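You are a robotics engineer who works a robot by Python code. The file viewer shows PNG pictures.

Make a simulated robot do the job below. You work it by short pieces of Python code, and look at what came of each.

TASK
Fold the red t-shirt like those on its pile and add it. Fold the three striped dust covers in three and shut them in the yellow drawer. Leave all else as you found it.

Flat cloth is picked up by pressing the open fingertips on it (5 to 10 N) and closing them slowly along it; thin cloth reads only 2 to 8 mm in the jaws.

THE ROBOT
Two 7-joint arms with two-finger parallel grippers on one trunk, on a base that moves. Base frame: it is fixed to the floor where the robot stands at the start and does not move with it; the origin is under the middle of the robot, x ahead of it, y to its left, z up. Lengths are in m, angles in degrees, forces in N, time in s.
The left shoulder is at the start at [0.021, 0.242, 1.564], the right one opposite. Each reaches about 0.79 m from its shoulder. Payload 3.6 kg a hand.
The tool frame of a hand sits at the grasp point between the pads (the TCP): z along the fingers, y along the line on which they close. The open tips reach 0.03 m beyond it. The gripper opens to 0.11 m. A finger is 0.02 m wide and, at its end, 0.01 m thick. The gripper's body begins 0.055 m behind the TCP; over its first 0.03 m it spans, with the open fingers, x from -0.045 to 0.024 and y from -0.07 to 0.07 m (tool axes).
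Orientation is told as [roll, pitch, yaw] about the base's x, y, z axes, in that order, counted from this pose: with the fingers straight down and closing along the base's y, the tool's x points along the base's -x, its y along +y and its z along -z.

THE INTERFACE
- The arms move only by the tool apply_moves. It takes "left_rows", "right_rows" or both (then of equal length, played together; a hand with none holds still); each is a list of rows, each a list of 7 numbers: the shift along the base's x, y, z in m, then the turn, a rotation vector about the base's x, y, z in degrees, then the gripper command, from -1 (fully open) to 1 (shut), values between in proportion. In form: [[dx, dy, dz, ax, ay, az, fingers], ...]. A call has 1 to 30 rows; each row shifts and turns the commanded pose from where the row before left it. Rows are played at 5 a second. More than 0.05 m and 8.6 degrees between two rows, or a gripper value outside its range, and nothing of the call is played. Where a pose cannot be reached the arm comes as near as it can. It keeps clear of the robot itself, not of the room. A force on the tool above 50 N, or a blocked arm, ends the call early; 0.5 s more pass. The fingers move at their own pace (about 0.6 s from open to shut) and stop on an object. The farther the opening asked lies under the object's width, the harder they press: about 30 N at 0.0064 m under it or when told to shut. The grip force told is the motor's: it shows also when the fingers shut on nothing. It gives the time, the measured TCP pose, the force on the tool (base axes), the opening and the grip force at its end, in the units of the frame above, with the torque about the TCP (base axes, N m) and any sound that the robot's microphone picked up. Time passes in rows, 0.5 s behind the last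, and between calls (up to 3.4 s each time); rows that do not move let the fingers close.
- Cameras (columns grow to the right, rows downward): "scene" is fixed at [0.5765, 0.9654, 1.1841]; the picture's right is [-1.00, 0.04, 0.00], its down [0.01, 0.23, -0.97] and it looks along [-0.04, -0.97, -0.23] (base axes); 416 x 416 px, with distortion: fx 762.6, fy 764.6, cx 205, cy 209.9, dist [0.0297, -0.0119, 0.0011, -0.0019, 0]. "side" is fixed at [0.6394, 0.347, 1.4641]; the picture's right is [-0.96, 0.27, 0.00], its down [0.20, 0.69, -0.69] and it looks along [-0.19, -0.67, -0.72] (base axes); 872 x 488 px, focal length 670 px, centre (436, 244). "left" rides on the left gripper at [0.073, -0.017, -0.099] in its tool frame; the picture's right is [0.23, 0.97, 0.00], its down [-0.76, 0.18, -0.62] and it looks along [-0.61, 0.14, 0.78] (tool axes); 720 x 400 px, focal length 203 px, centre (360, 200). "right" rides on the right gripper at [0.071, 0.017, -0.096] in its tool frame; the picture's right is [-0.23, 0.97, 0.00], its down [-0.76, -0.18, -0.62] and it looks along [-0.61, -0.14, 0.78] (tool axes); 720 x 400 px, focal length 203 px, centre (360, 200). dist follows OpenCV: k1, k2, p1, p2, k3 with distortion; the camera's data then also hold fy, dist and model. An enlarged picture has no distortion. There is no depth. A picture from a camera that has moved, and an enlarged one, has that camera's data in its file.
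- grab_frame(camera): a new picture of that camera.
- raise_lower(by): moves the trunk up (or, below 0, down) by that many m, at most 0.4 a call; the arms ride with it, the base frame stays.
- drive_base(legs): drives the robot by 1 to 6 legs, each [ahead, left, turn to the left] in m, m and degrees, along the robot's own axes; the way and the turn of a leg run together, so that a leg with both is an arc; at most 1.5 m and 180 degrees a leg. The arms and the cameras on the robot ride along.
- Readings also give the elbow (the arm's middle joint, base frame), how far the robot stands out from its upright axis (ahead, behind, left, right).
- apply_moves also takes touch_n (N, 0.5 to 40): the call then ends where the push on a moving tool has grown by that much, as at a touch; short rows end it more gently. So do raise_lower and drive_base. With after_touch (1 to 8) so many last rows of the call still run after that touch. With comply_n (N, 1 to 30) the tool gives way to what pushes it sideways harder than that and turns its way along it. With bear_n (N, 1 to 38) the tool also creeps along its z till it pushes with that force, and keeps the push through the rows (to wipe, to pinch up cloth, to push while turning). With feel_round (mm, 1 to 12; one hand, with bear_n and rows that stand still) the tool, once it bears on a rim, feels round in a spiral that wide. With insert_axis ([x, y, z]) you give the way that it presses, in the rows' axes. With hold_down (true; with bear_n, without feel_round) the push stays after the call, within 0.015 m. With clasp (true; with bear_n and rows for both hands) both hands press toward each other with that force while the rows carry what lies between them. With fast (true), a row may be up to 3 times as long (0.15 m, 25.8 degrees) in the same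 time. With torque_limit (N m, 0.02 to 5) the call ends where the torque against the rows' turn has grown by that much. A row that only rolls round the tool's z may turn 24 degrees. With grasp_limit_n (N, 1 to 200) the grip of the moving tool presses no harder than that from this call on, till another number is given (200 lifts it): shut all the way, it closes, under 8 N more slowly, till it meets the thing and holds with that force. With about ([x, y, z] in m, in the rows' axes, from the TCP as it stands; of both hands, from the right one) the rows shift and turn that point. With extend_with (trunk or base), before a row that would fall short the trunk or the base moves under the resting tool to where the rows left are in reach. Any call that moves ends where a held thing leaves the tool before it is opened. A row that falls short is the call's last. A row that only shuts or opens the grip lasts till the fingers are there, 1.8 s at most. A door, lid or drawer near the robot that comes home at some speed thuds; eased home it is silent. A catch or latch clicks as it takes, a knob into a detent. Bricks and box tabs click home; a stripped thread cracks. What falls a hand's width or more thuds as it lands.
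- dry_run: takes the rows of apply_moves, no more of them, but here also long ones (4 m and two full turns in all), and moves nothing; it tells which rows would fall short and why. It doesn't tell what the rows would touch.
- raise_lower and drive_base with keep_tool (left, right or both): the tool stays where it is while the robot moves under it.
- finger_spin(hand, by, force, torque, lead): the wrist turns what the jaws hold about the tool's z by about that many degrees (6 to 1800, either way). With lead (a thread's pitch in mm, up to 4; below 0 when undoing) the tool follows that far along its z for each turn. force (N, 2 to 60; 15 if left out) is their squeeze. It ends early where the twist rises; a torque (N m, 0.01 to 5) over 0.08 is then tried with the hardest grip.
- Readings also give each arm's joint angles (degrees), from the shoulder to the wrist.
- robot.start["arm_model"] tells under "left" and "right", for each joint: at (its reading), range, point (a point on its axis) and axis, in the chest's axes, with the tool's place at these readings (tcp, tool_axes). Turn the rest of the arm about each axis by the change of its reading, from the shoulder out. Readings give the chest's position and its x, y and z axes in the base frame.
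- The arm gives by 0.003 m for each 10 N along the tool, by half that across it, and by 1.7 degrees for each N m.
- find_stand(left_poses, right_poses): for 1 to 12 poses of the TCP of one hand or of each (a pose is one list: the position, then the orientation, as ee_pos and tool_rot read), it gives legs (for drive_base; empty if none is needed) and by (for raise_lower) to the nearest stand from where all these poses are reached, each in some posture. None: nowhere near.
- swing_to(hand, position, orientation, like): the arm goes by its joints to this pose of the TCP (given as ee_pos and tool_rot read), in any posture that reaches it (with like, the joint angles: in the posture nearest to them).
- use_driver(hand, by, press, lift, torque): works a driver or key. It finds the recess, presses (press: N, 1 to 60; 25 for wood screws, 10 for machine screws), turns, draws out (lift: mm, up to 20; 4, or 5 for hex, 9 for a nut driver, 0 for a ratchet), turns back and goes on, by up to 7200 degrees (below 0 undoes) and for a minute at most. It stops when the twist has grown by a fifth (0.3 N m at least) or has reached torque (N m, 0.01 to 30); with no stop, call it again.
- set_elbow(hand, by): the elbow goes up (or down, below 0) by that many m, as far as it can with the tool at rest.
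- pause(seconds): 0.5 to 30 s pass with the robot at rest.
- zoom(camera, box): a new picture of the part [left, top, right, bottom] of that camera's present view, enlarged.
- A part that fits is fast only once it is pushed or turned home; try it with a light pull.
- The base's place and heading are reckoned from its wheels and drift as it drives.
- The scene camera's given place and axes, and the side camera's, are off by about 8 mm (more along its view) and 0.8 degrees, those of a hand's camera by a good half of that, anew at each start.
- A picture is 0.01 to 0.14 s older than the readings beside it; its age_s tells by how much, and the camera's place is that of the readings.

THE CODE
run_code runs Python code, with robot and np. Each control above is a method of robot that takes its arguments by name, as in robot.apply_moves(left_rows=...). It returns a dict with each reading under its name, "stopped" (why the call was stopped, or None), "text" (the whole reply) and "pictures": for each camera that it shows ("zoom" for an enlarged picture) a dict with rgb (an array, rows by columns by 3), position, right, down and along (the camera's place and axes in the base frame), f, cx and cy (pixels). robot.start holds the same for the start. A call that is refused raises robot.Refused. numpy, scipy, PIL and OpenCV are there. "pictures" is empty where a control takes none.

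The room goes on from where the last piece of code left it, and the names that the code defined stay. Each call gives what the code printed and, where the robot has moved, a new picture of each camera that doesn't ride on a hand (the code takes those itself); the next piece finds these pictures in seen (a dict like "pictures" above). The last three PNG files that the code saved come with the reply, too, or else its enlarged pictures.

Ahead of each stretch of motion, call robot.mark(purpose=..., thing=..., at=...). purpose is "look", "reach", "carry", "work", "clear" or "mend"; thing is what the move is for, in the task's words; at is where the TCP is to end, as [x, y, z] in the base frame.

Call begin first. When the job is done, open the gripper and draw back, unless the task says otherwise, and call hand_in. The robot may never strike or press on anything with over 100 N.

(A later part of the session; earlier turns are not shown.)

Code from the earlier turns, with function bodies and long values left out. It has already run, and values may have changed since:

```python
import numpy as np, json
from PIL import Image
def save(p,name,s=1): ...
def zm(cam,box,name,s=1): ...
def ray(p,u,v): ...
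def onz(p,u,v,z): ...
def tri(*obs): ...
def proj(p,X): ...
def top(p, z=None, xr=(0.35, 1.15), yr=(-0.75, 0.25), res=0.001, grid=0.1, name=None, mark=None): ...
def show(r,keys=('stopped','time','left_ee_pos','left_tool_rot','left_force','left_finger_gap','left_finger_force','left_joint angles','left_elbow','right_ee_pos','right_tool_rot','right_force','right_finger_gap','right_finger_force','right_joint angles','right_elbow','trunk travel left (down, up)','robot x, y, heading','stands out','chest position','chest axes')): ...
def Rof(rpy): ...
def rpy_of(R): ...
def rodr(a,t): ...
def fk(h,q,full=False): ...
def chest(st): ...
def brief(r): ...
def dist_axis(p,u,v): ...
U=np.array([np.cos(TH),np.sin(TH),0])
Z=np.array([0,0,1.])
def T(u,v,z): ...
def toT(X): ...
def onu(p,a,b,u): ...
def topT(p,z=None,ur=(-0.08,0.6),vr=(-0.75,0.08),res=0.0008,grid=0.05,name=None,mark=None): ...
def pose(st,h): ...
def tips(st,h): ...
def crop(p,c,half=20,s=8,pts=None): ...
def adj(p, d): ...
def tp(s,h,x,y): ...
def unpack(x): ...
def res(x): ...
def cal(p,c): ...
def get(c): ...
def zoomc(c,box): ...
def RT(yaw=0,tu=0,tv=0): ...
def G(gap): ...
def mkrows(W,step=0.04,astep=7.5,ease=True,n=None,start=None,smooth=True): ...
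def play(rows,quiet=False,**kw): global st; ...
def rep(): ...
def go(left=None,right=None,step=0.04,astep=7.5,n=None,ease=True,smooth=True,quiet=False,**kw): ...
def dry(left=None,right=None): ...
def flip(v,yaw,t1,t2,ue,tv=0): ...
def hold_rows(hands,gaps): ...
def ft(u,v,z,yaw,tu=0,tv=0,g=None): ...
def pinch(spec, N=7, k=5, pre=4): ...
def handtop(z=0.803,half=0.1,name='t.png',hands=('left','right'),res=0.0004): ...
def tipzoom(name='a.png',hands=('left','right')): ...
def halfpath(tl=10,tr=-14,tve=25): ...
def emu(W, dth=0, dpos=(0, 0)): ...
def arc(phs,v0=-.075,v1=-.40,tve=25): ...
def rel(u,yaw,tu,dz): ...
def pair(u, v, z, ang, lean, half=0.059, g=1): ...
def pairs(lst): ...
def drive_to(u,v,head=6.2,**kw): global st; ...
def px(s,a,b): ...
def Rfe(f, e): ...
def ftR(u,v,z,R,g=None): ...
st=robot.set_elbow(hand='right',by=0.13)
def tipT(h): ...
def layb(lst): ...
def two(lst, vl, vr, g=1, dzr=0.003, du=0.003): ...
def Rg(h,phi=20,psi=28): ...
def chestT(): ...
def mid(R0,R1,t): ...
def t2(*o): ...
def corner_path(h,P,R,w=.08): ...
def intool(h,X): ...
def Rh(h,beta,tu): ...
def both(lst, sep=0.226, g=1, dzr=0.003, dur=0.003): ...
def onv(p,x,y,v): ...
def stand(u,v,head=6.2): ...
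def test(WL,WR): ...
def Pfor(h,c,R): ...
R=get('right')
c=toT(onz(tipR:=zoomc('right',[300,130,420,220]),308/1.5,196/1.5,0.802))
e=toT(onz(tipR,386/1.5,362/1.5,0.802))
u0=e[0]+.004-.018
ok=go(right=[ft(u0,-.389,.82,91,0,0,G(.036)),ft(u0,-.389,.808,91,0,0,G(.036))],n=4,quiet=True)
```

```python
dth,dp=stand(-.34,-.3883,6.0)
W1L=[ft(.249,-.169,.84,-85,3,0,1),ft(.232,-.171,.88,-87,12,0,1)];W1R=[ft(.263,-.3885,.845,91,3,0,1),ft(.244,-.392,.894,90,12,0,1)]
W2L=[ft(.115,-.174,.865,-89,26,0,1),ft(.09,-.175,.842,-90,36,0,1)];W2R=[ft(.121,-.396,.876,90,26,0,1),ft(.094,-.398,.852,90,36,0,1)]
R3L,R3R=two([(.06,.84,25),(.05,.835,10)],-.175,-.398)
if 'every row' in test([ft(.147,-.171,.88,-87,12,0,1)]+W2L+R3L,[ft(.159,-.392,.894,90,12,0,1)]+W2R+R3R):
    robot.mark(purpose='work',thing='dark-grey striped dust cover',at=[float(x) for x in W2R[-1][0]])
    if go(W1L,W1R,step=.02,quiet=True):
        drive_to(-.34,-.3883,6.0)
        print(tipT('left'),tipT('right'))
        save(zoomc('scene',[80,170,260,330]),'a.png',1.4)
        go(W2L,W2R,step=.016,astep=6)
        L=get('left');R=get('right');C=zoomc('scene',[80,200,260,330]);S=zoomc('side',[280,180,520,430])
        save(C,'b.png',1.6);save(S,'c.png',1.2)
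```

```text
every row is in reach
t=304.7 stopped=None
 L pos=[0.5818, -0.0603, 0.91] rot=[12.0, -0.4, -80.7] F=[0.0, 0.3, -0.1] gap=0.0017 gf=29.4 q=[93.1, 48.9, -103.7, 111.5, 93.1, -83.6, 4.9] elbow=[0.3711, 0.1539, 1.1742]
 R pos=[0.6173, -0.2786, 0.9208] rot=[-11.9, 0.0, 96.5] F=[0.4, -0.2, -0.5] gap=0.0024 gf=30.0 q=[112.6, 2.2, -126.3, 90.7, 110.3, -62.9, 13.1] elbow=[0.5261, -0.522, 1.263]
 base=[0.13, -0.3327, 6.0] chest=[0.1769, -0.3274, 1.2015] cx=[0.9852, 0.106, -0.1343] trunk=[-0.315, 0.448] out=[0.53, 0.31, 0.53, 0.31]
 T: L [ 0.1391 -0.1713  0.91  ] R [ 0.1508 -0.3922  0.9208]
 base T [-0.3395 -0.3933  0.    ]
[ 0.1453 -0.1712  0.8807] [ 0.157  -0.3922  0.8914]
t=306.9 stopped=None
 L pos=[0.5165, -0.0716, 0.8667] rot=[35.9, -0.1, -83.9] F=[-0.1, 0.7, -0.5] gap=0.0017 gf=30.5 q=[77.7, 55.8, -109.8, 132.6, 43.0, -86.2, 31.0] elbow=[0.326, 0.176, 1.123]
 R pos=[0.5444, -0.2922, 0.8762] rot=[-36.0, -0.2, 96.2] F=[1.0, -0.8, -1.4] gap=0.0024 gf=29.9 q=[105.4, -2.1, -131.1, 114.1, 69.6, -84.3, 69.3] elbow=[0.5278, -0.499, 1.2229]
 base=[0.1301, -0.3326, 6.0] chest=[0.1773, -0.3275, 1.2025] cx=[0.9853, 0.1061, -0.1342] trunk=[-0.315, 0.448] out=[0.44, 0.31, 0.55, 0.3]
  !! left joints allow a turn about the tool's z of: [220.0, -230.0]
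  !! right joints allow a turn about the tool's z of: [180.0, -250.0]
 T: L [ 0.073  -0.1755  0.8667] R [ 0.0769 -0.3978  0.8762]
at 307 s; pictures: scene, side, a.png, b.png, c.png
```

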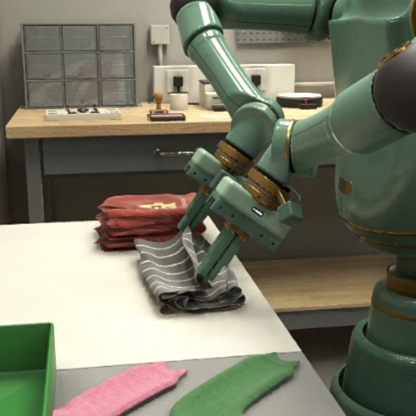

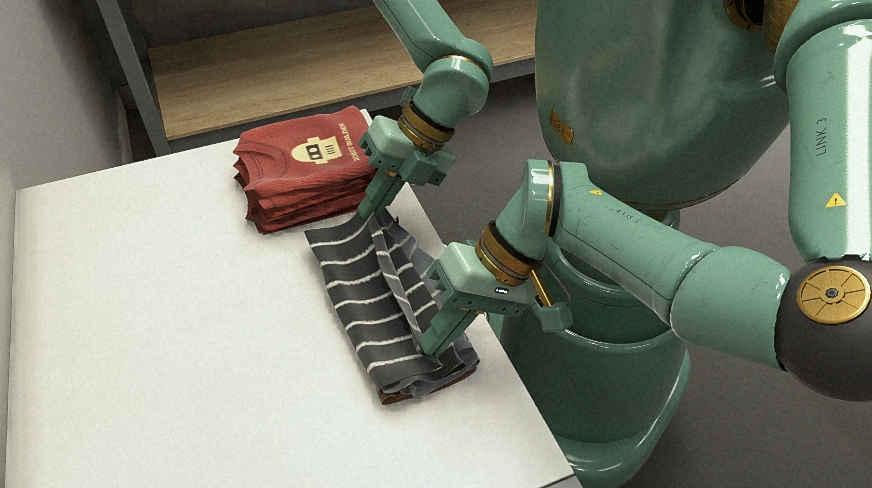

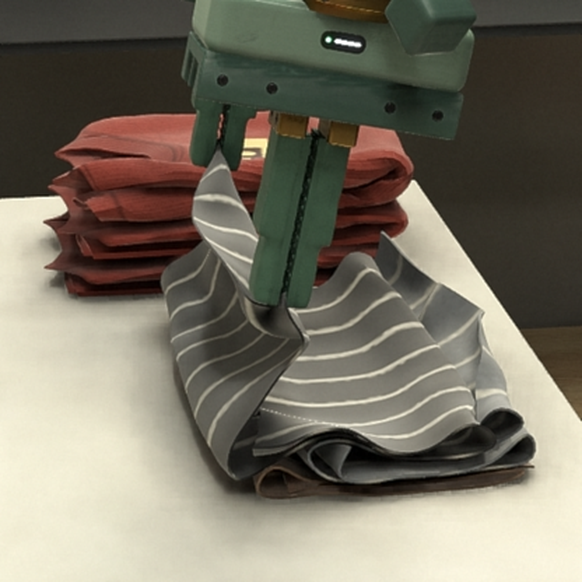

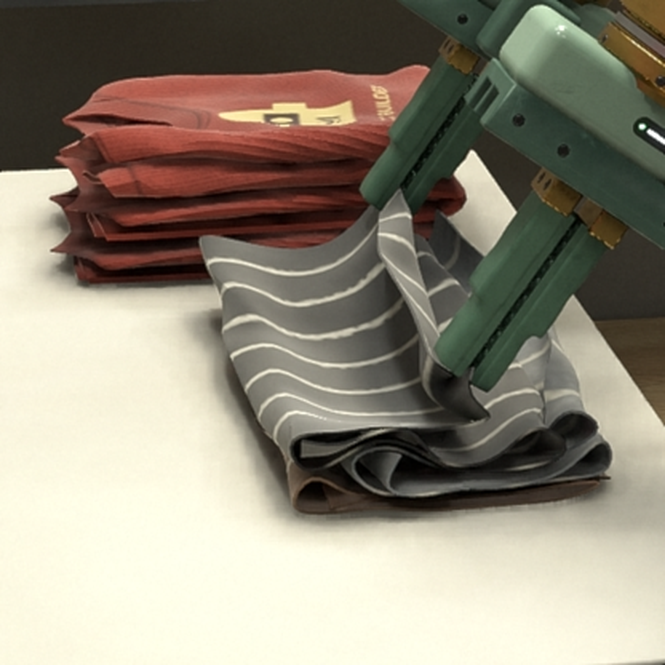

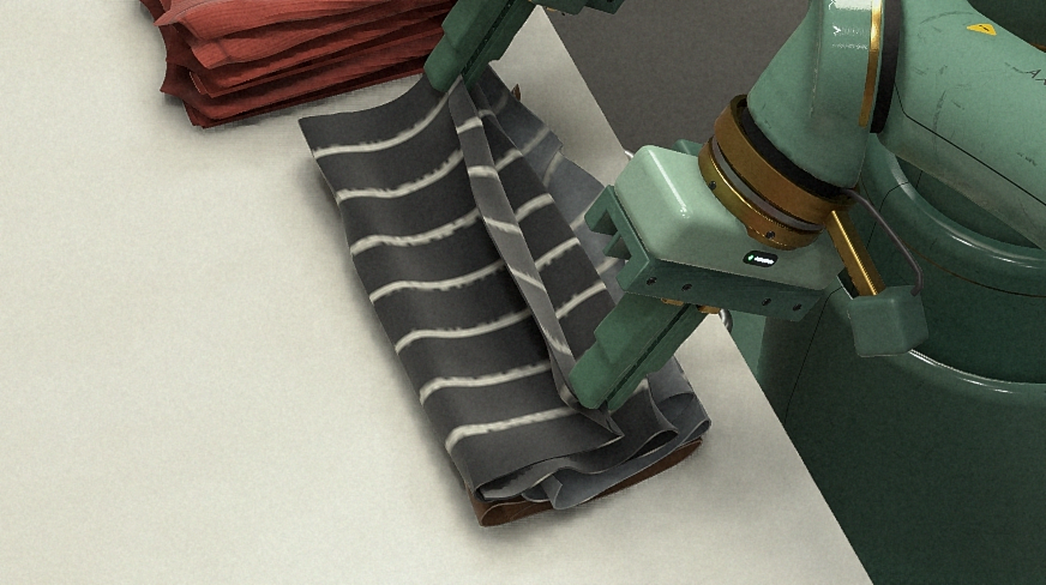

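```python
WL,WR=two([(.068,.841,34,0,1),(.061,.841,26,0,G(.012)),(.049,.84,16,0,G(.02)),(.03,.838,8,0,G(.02)),(.018,.842,5,0,G(.02))],-.175,-.398,du=.009,dzr=.008)
WL2,WR2=two([(.014,.87,5,0,G(.02)),(.03,.91,5,0,G(.03))],-.175,-.398,du=.009,dzr=.008)
if 'every row' in dry(WL+WL2,WR+WR2):
    go(WL[:1],WR[:1],step=.008,quiet=True)
    save(zoomc('scene',[80,200,260,330]),'a.png',1.4)
    robot.mark(purpose='clear',thing='dark-grey striped dust cover',at=[float(x) for x in WR2[-1][0]])
    go(WL[1:],WR[1:],step=.008,quiet=True)
    go(WL2,WR2,step=.03)
    L=get('left');R=get('right');C=zoomc('scene',[110,200,270,330]);S=zoomc('side',[280,180,520,430])
    save(C,'b.png',1.8);save(S,'c.png',1.2)
```

```text
every row is in reach
t=311.7 stopped=None
 L pos=[0.4713, -0.0763, 0.94] rot=[5.1, 0.1, -83.8] F=[0.2, 0.1, 0.0] gap=0.0298 gf=0.1 q=[98.0, 56.6, -106.0, 133.4, 101.6, -92.6, 16.6] elbow=[0.3379, 0.179, 1.1918]
 R pos=[0.5037, -0.2969, 0.9485] rot=[-4.8, 0.0, 96.2] F=[0.3, 0.1, -0.3] gap=0.0284 gf=0.1 q=[113.8, 8.1, -117.2, 112.8, 111.3, -73.4, 32.1] elbow=[0.5269, -0.5521, 1.2732]
 base=[0.1301, -0.3326, 6.0] chest=[0.1773, -0.3276, 1.2019] cx=[0.9852, 0.1061, -0.1347] trunk=[-0.315, 0.448] out=[0.44, 0.31, 0.56, 0.33]
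  !! left joints allow a turn about the tool's z of: [190.0, -160.0]
  !! right joints allow a turn about the tool's z of: [180.0, -220.0]
 T: L [ 0.0275 -0.1753  0.94  ] R [ 0.0359 -0.3981  0.9485]
at 312 s; pictures: scene, side, a.png, b.png, c.png
```

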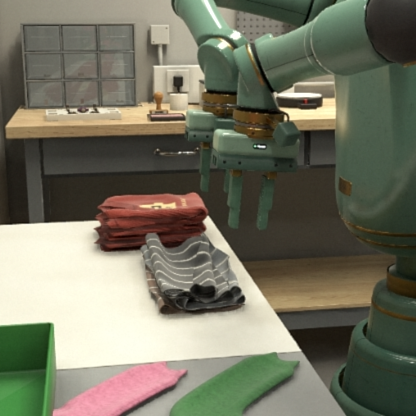

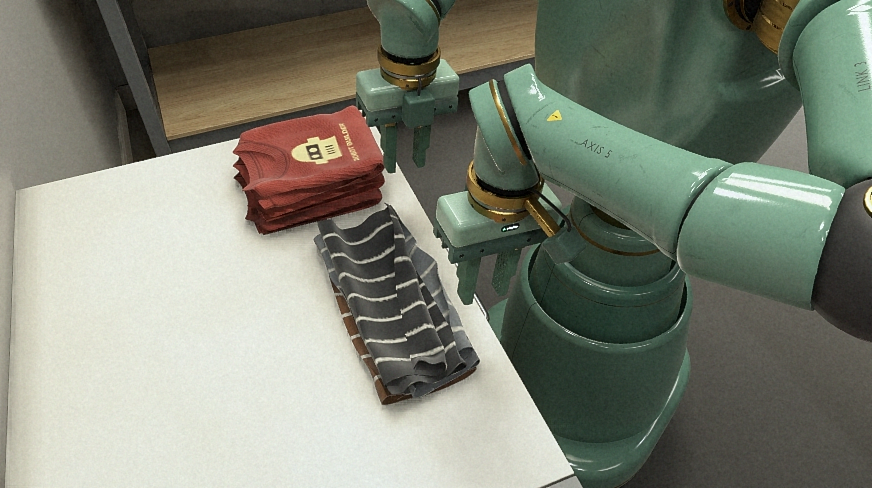

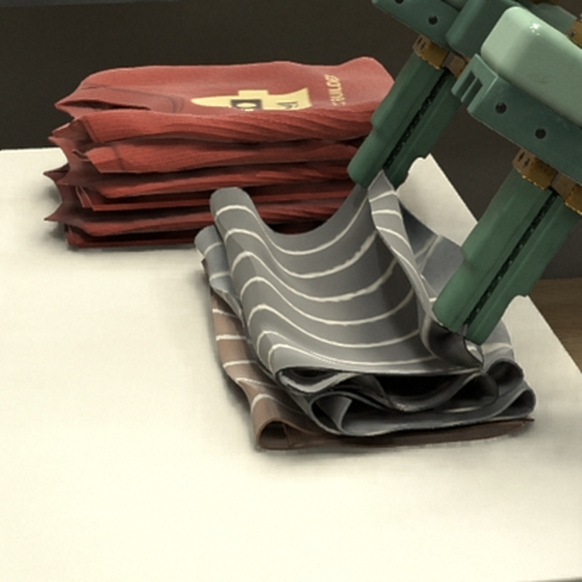

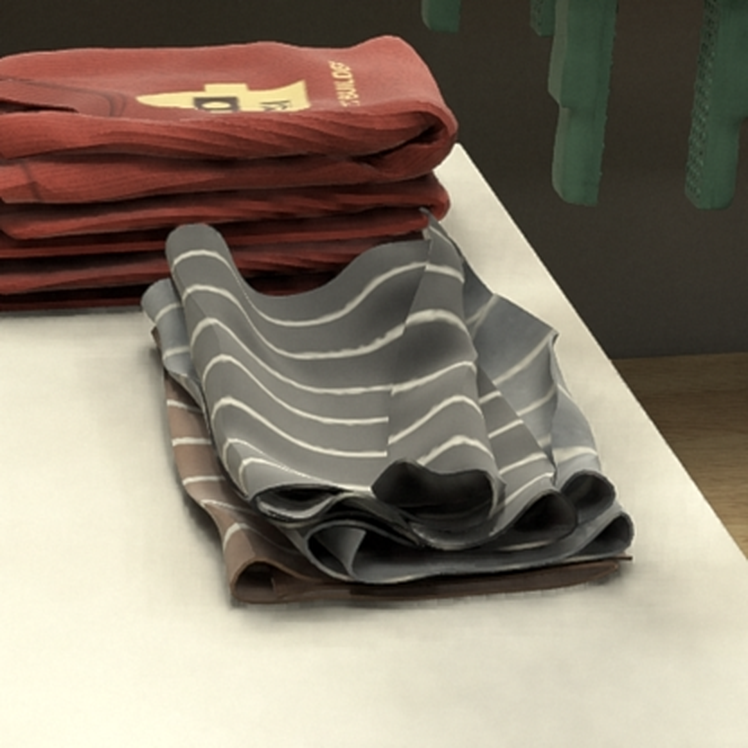

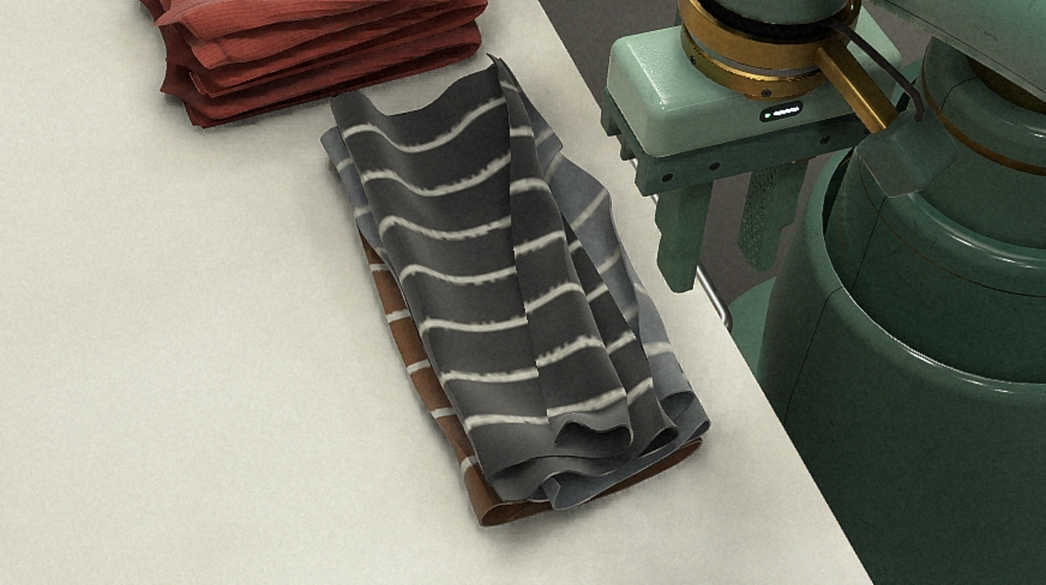

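```python
pairs_=[('hem edge s1',(415,463),(548,414)),('hem edge s2',(390,441),(538,363)),('hem edge s3',(391,392),(527,309)),('hem edge s4',(405,320),(515,254)),('hem corner',(372,488),(553,446)),
('far s1',(240,465),(467,427)),('far s2',(221,445),(444,383)),('far s3',(212,410),(422,329)),('far s4',(203,365),(402,275)),('far s5',(193,332),(382,228)),('far s6',(184,292),(364,175)),('far s7',(173,263),(346,130)),('R corner',(423,229),(488,55))]
for nm,a,b in pairs_: print(nm,t2((C,a[0]/1.8,a[1]/1.8),(S,b[0]/1.2,b[1]/1.2)))
for v,pts in[(-.182,[(240,465),(260,462),(300,483),(375,490),(415,463),(455,440),(490,452),(545,480)]),(-.217,[(221,445),(235,440),(290,452),(385,455),(390,441),(455,400),(487,420)]),(-.357,[(184,292),(215,287),(280,355),(340,350),(405,325),(430,313),(470,335)])]:
    print(v,[tuple(onv(C,x/1.8,y/1.8,v)[[0,2]]) for x,y in pts])
Lz=zoomc('left',[300,60,560,240]);Rz=zoomc('right',[170,70,430,250])
Image.fromarray(np.vstack([Lz['rgb'],Rz['rgb']])).resize((1080,1200)).save('a.png')
```

```text
hem edge s1 (array([ 0.1055, -0.1816,  0.8293]), [0.0066, 0.0066])
hem edge s2 (array([ 0.1038, -0.2135,  0.8264]), [0.0018, 0.0018])
hem edge s3 (array([ 0.0992, -0.2422,  0.833 ]), [0.0015, 0.0015])
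hem edge s4 (array([ 0.0939, -0.2654,  0.8493]), [0.0042, 0.0042])
hem corner (array([ 0.1153, -0.1642,  0.8289]), [0.0008, 0.0008])
far s1 (array([ 0.151 , -0.1887,  0.8299]), [0.0004, 0.0004])
far s2 (array([ 0.1533, -0.2195,  0.8262]), [0.0009, 0.0009])
far s3 (array([ 0.1531, -0.2552,  0.8261]), [0.0006, 0.0006])
far s4 (array([ 0.1529, -0.2886,  0.8308]), [0.0005, 0.0005])
far s5 (array([ 0.1535, -0.3222,  0.8321]), [0.0003, 0.0003])
far s6 (array([ 0.1528, -0.3593,  0.8355]), [0.0008, 0.0008])
far s7 (array([ 0.1532, -0.3956,  0.836 ]), [0.0012, 0.0012])
R corner (array([ 0.0596, -0.4228,  0.837 ]), [0.0004, 0.0004])
-0.182 [(np.float64(0.152), np.float64(0.8322)), (np.float64(0.146), np.float64(0.8328)), (np.float64(0.134), np.float64(0.8255)), (np.float64(0.1112), np.float64(0.822)), (np.float64(0.0989), np.float64(0.8299)), (np.float64(0.0866), np.float64(0.8365)), (np.float64(0.0759), np.float64(0.8321)), (np.float64(0.0589), np.float64(0.8222))]
-0.217 [(np.float64(0.1545), np.float64(0.827)), (np.float64(0.1501), np.float64(0.8284)), (np.float64(0.133), np.float64(0.8235)), (np.float64(0.1032), np.float64(0.8209)), (np.float64(0.1016), np.float64(0.8254)), (np.float64(0.081), np.float64(0.8377)), (np.float64(0.0709), np.float64(0.8306))]
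-0.357 [(np.float64(0.1538), np.float64(0.8361)), (np.float64(0.143), np.float64(0.8374)), (np.float64(0.1206), np.float64(0.8116)), (np.float64(0.0995), np.float64(0.8124)), (np.float64(0.0764), np.float64(0.8204)), (np.float64(0.0675), np.float64(0.8243)), (np.float64(0.0533), np.float64(0.8155))]
at 312 s; pictures: a.png
```

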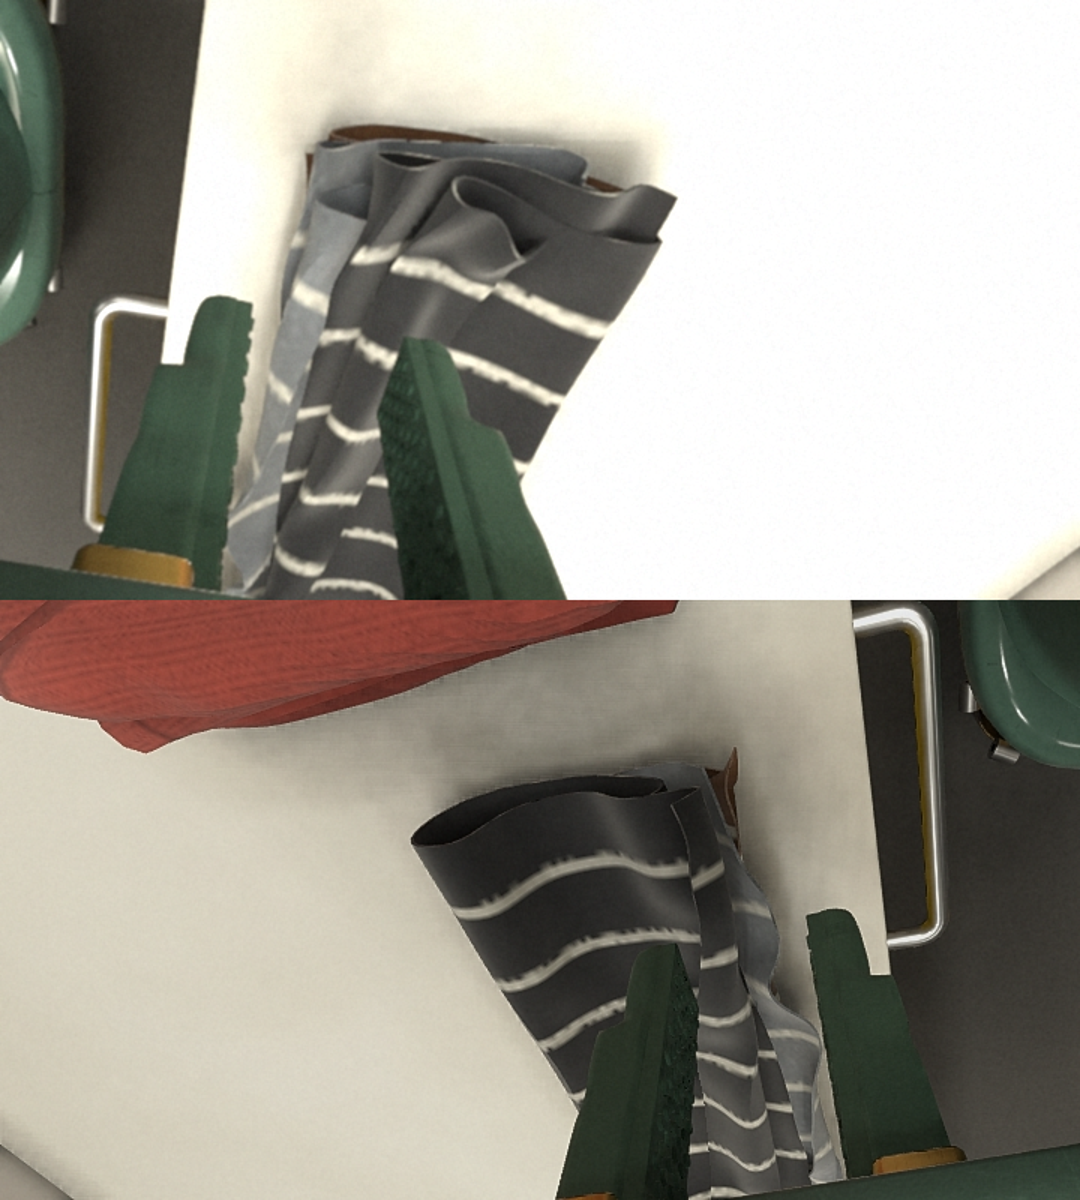

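```python
WL=[ft(u,-.195,z,-90,tu,0,G(w)) for u,z,tu,w in[(.10,.88,0,.006),(.119,.845,-4,.003),(.12,.82,-6,.003),(.113,.821,-7,.03),(.105,.824,-8,.06),(.098,.825,-6,.085)]]
WR=[ft(u,-.35,z,90,tu,0,G(w)) for u,z,tu,w in[(.09,.885,0,.006),(.104,.85,0,.003),(.105,.824,0,.003),(.103,.825,-2,.028),(.098,.829,-2,.056),(.094,.831,0,.08)]]
if 'every row' in dry(WL,WR):
    robot.mark(purpose='mend',thing='curled edge of the dark-grey striped dust cover',at=[float(x) for x in WR[-1][0]])
    go(WL[:3],WR[:3],step=.025,quiet=True)
    save(zoomc('scene',[110,200,270,330]),'a.png',1.6)
    go(WL[3:5],WR[3:5],n=7,ease=False,quiet=True)
    save(zoomc('scene',[110,200,270,330]),'b.png',1.6)
    Lz=zoomc('left',[240,60,480,220]);Rz=zoomc('right',[240,70,480,230])
    Image.fromarray(np.vstack([Lz['rgb'],Rz['rgb']])).resize((1080,1200)).save('c.png');rep()
```

```text
every row is in reach
t=316.1 stopped=None
 L pos=[0.5548, -0.0867, 0.854] rot=[-7.9, 0.2, -83.8] F=[0.5, 0.2, 0.1] gap=0.0602 gf=0.1 q=[86.9, 39.9, -104.1, 97.9, 111.4, -88.9, -4.9] elbow=[0.402, 0.1191, 1.1438]
 R pos=[0.5613, -0.2421, 0.8588] rot=[2.0, -0.4, 96.1] F=[0.0, 0.1, 0.1] gap=0.0557 gf=0.1 q=[95.7, -1.1, -116.3, 80.5, 115.7, -75.0, 11.5] elbow=[0.5279, -0.5001, 1.1749]
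 base=[0.1301, -0.3326, 6.0] chest=[0.1775, -0.3275, 1.2019] cx=[0.9852, 0.106, -0.1348] trunk=[-0.315, 0.448] out=[0.53, 0.31, 0.49, 0.3]
  !! left joints allow a turn about the tool's z of: [170.0, -190.0]
  !! right joints allow a turn about the tool's z of: [180.0, -190.0]
 T: L [ 0.1094 -0.1947  0.854 ] R [ 0.0991 -0.3498  0.8588]
at 316 s; pictures: scene, side, a.png, b.png, c.png
```

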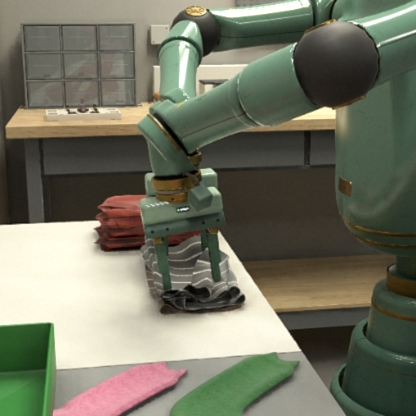

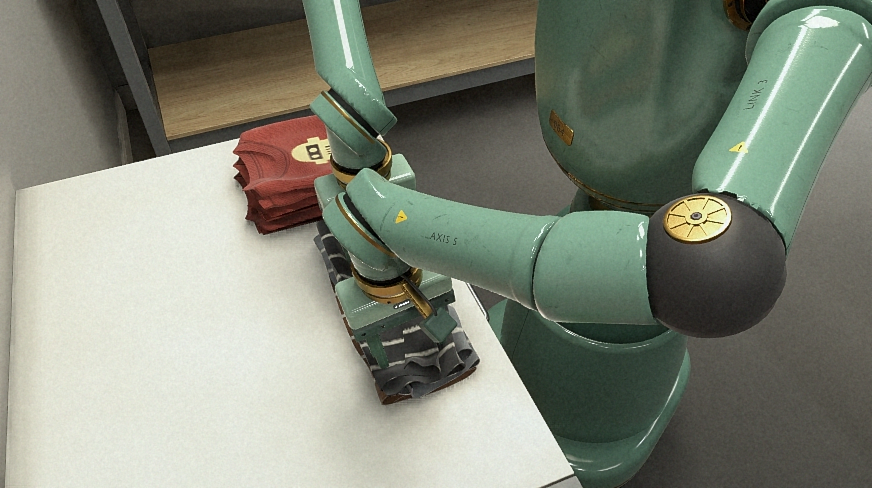

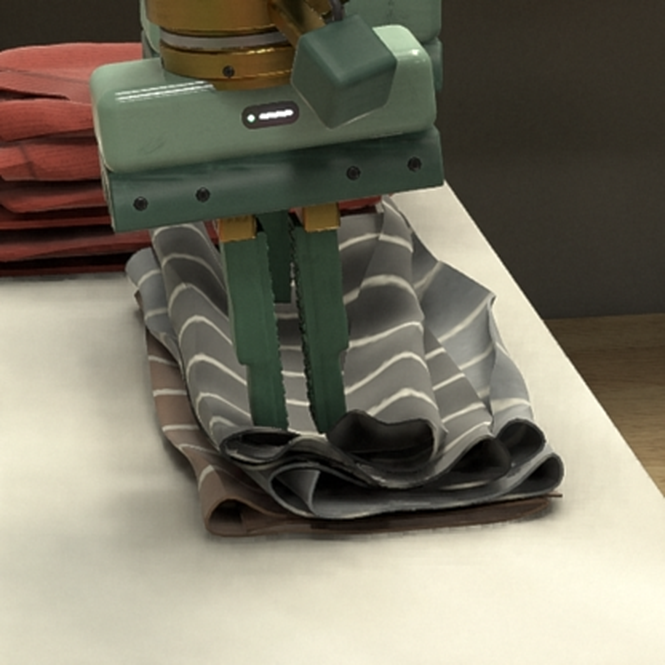

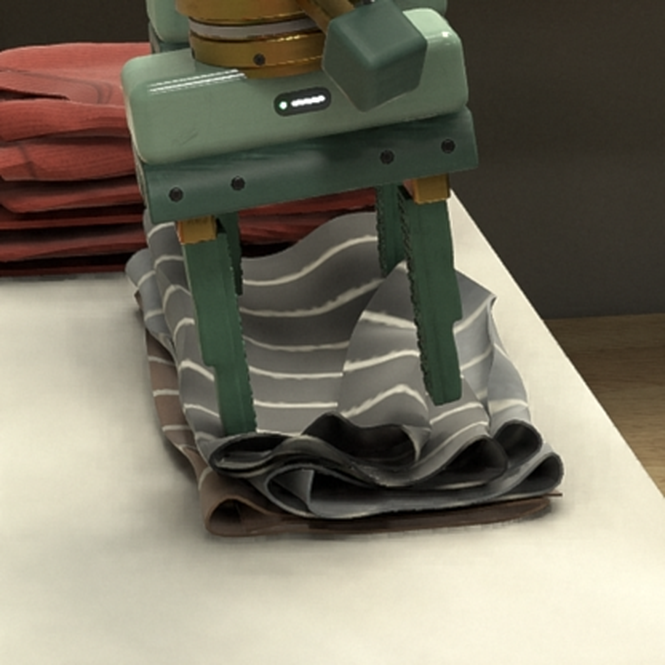

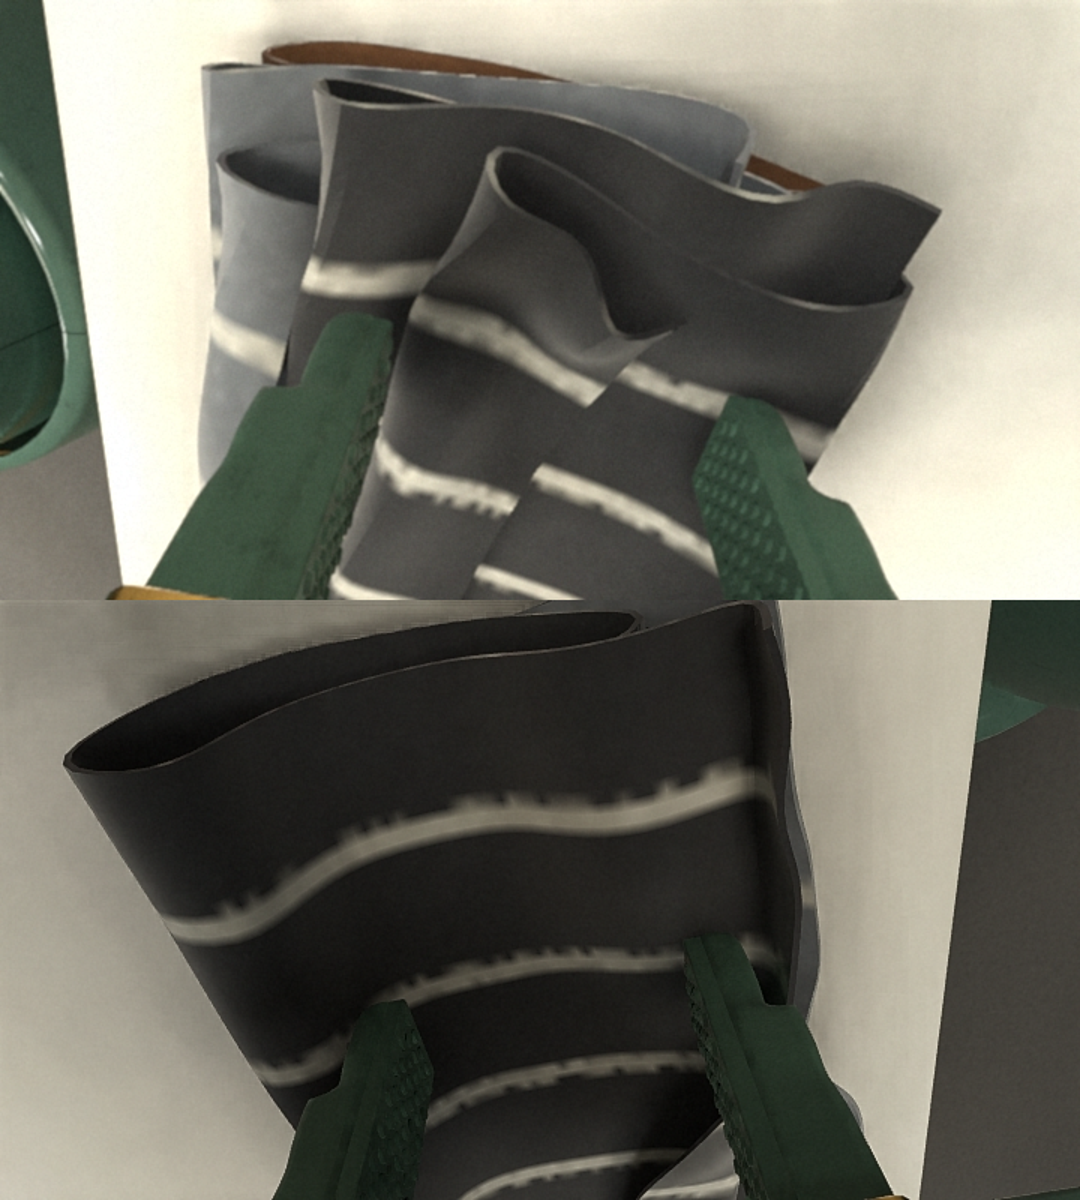

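```python
C=zoomc('scene',[140,255,250,320]);save(C,'a.png',2)
print('corner',[toT(onz(Lz,680/1.5,327/1.5,z)).round(4) for z in(.825,.83)])
print('s1',[toT(onz(Lz,597/1.5,398/1.5,z)).round(4) for z in(.824,.828)])
print('s2',[toT(onz(Lz,515/1.5,505/1.5,z)).round(4) for z in(.824,.828)])
print('U s1',toT(onz(Lz,415/1.5,310/1.5,.83)).round(4),'far',toT(onz(Lz,912/1.5,285/1.5,.828)).round(4),'near fold',toT(onz(Lz,305/1.5,272/1.5,.828)).round(4))
print(toT(tips(st,'left')).round(4))
```

```text
corner [array([ 0.1218, -0.1729,  0.825 ]), array([ 0.121, -0.171,  0.83 ])]
s1 [array([ 0.1123, -0.1902,  0.824 ]), array([ 0.112 , -0.1882,  0.828 ])]
s2 [array([ 0.1033, -0.2185,  0.824 ]), array([ 0.1032, -0.2155,  0.828 ])]
U s1 [ 0.0786 -0.1808  0.83  ] far [ 0.1522 -0.1554  0.828 ] near fold [ 0.0591 -0.1806  0.828 ]
[[ 0.0755 -0.2046  0.8284]
 [ 0.0755 -0.1846  0.8285]
 [ 0.0656 -0.2046  0.8298]
 [ 0.0656 -0.1846  0.8298]
 [ 0.1351 -0.2045  0.8201]
 [ 0.1351 -0.1845  0.8202]
 [ 0.145  -0.2045  0.8187]
 [ 0.145  -0.1845  0.8188]]
at 316 s; pictures: a.png
```

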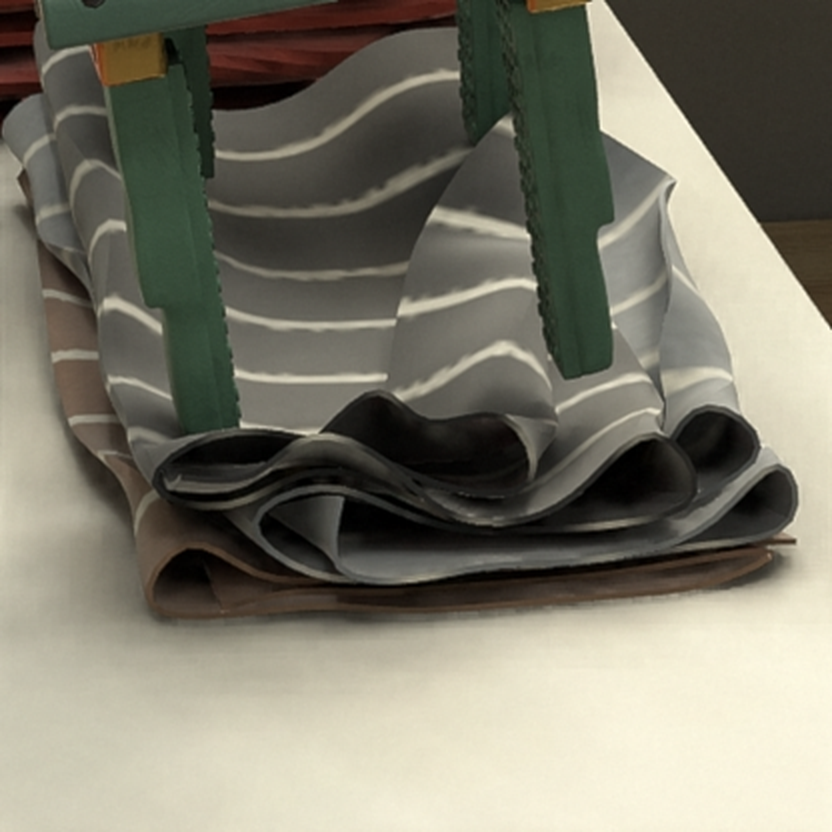

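```python
def spread(uf,zf,v,yaw,w,tu):
    R=RT(yaw,tu,0);a=np.radians(tu);d=w/2+.005
    return ftR(uf-d*np.cos(a),v,zf-d*np.sin(a),R,G(w) if w>0.001 else 1.0)
WL=[ft(.108,-.197,.846,-90,-5,0,G(.055)),ft(.126,-.203,.846,-90,0,0,1),ft(.127,-.203,.83,-90,0,0,1),ft(.127,-.203,.818,-90,0,0,1)]
go(WL[:1],n=2,quiet=True);go(WL[1:2],n=4,ease=False,quiet=True);go(WL[2:],step=.01,quiet=True)
save(zoomc('scene',[140,255,250,320]),'a.png',1.6)
WS=[spread(.1325,.818,-.203,-90,w,tu) for w,tu in[(.025,0),(.045,-4),(.065,-8),(.088,-5)]]
go(WS,n=12,ease=False)
save(zoomc('scene',[140,255,270,320]),'b.png',1.8)
Lz=zoomc('left',[220,60,480,220]);Rz=zoomc('right',[240,70,480,230])
Image.fromarray(np.vstack([Lz['rgb'],Rz['rgb']])).resize((1080,1200)).save('c.png')
```

```text
t=322.3 stopped=None
 L pos=[0.5333, -0.0977, 0.8521] rot=[-5.3, 0.4, -83.9] F=[0.2, 0.2, 0.1] gap=0.088 gf=0.0 q=[87.4, 41.3, -106.0, 105.3, 105.9, -86.5, 1.1] elbow=[0.3971, 0.1251, 1.146]
 R pos=[0.5613, -0.2421, 0.8588] rot=[2.0, -0.4, 96.2] F=[0.2, 0.2, 0.0] gap=0.0557 gf=0.1 q=[95.7, -1.1, -116.3, 80.5, 115.8, -75.1, 11.5] elbow=[0.5281, -0.5011, 1.1751]
 base=[0.1301, -0.3326, 6.0] chest=[0.1776, -0.3275, 1.2015] cx=[0.9851, 0.106, -0.1351] trunk=[-0.315, 0.448] out=[0.5, 0.31, 0.5, 0.3]
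  !! left joints allow a turn about the tool's z of: [180.0, -180.0]
 T: L [ 0.0869 -0.2033  0.8521] R [ 0.0991 -0.3498  0.8588]
at 322 s; pictures: scene, side, a.png, b.png, c.png
```

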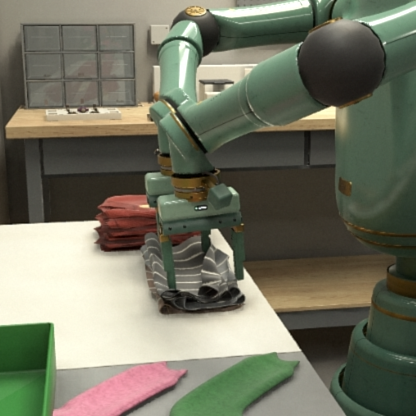

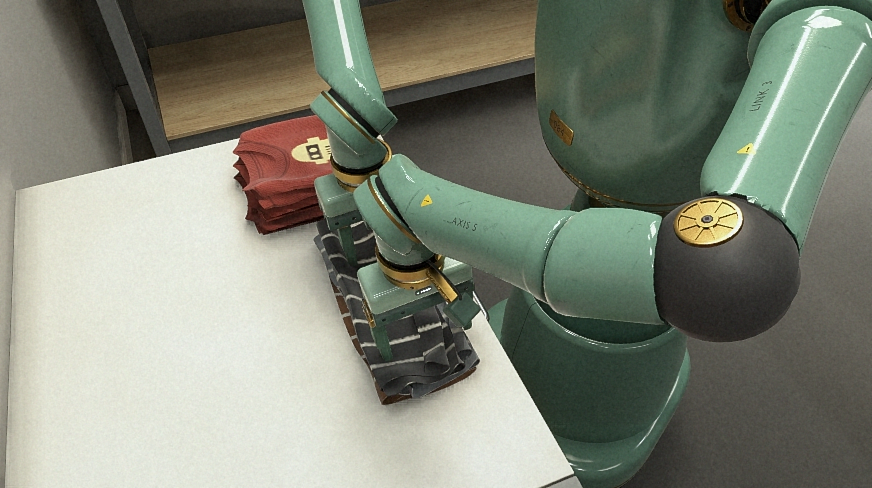

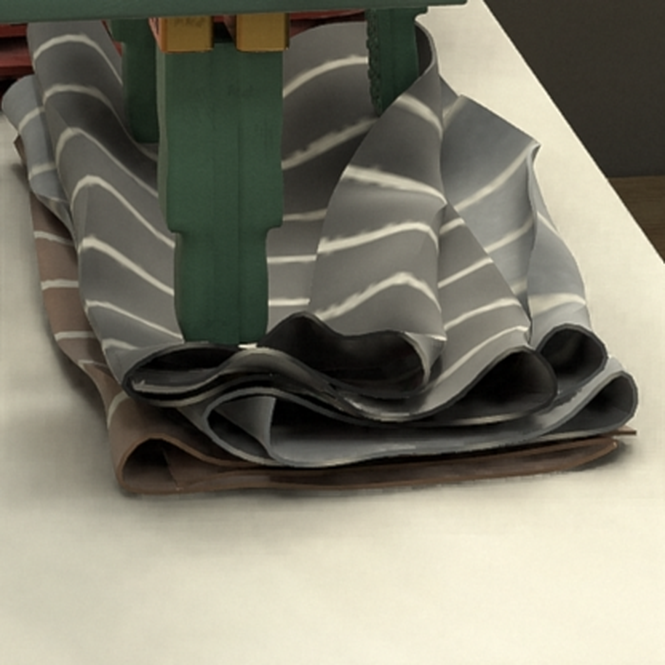

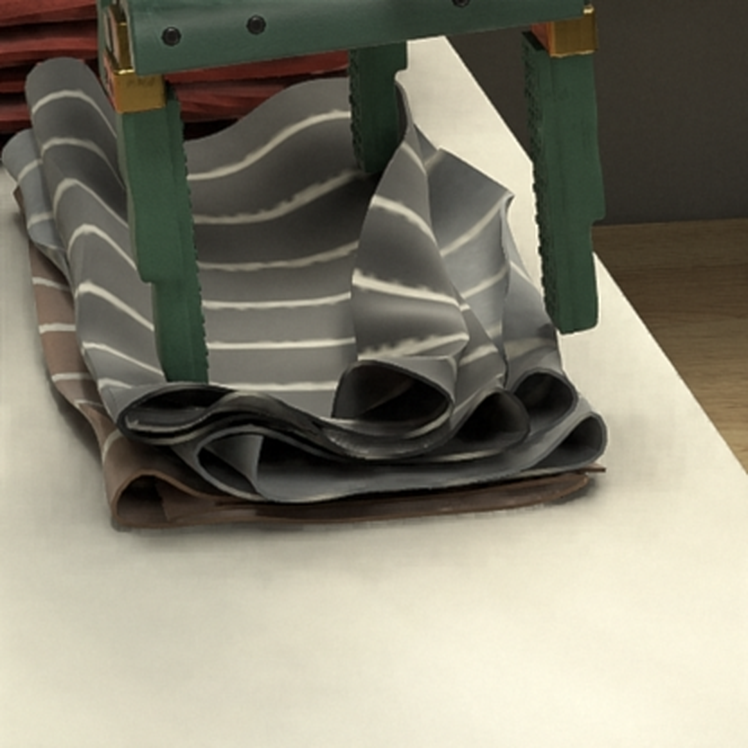

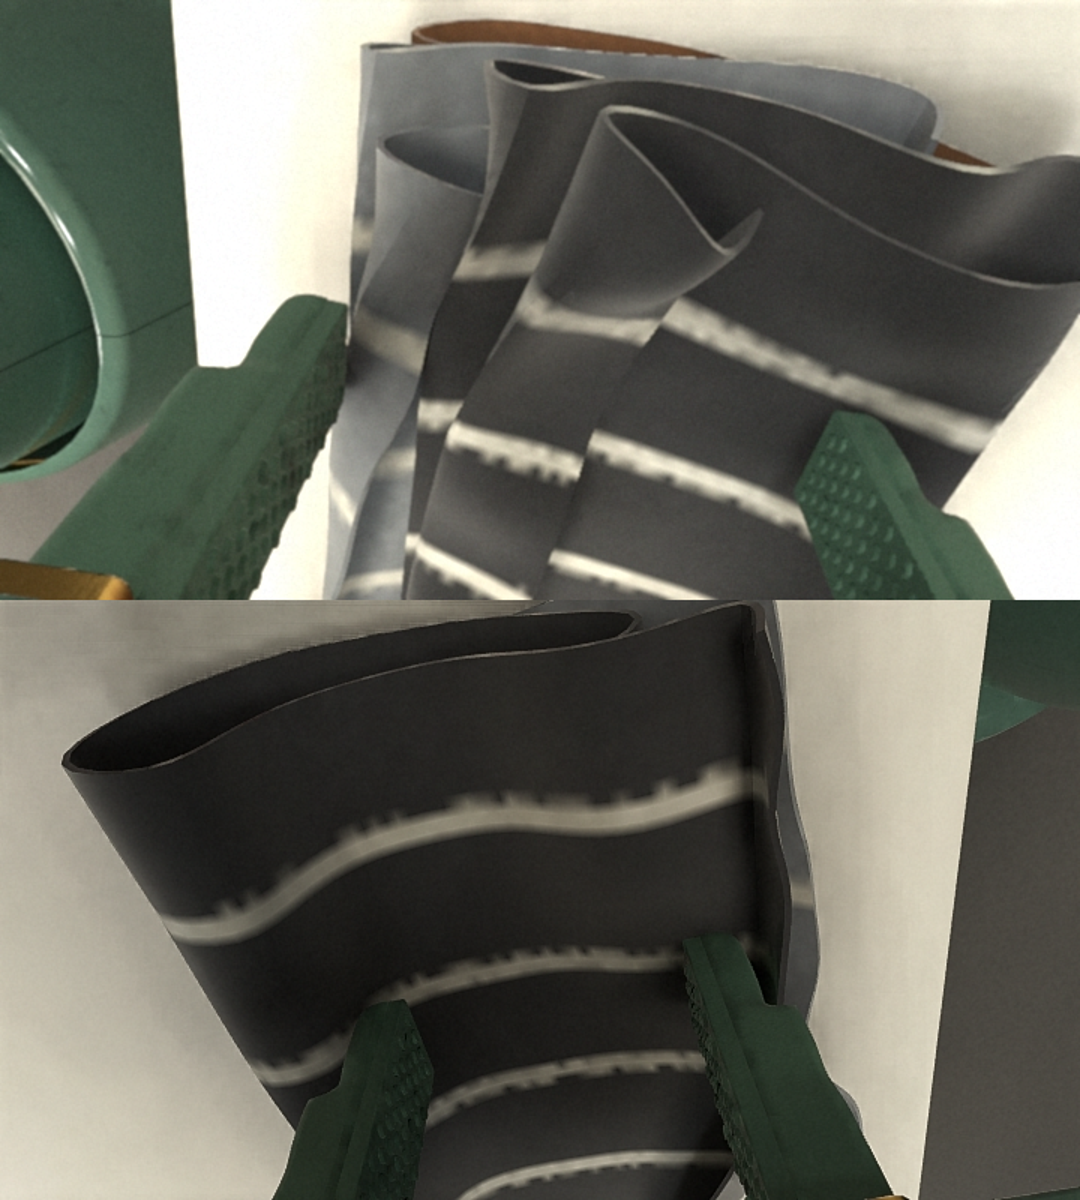

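```python
go([ft(.092,-.2,.853,-90,-3,0,G(.08))],n=3,quiet=True)
go([ft(.122,-.19,.853,-90,0,0,1)],n=5,ease=False,quiet=True)
go([ft(.123,-.19,.819,-90,0,0,1)],step=.012,quiet=True)
ims=[]
def snap():
    a=zoomc('scene',[140,255,260,320])['rgb'][40:300];b=zoomc('left',[250,70,470,200])['rgb']
    ims.append(np.hstack([np.array(Image.fromarray(a).resize((640,400))),b]))
snap()
for w,tu in[(.028,-5),(.046,-10),(.062,-9)]:
    go([spread(.1285,.819,-.19,-90,w,tu)],n=3,ease=False,quiet=True);snap()
Image.fromarray(np.vstack(ims)).save('a.png');rep()
```

```text
t=328.9 stopped=None
 L pos=[0.5424, -0.0832, 0.8545] rot=[-9.0, -0.1, -84.2] F=[0.4, 0.2, 0.3] gap=0.062 gf=0.1 q=[87.1, 41.6, -104.6, 100.2, 112.1, -89.0, -4.9] elbow=[0.3959, 0.126, 1.145]
 R pos=[0.5612, -0.2423, 0.8588] rot=[2.1, -0.4, 96.2] F=[0.3, 0.2, 0.1] gap=0.0557 gf=0.1 q=[95.7, -1.1, -116.3, 80.5, 115.8, -75.1, 11.5] elbow=[0.5281, -0.5011, 1.1751]
 base=[0.1301, -0.3326, 6.0] chest=[0.1776, -0.3277, 1.2015] cx=[0.9851, 0.106, -0.1351] trunk=[-0.315, 0.448] out=[0.52, 0.31, 0.5, 0.3]
  !! left joints allow a turn about the tool's z of: [170.0, -190.0]
 T: L [ 0.0975 -0.1898  0.8545] R [ 0.099  -0.35    0.8588]
at 329 s; pictures: scene, side, a.png
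```

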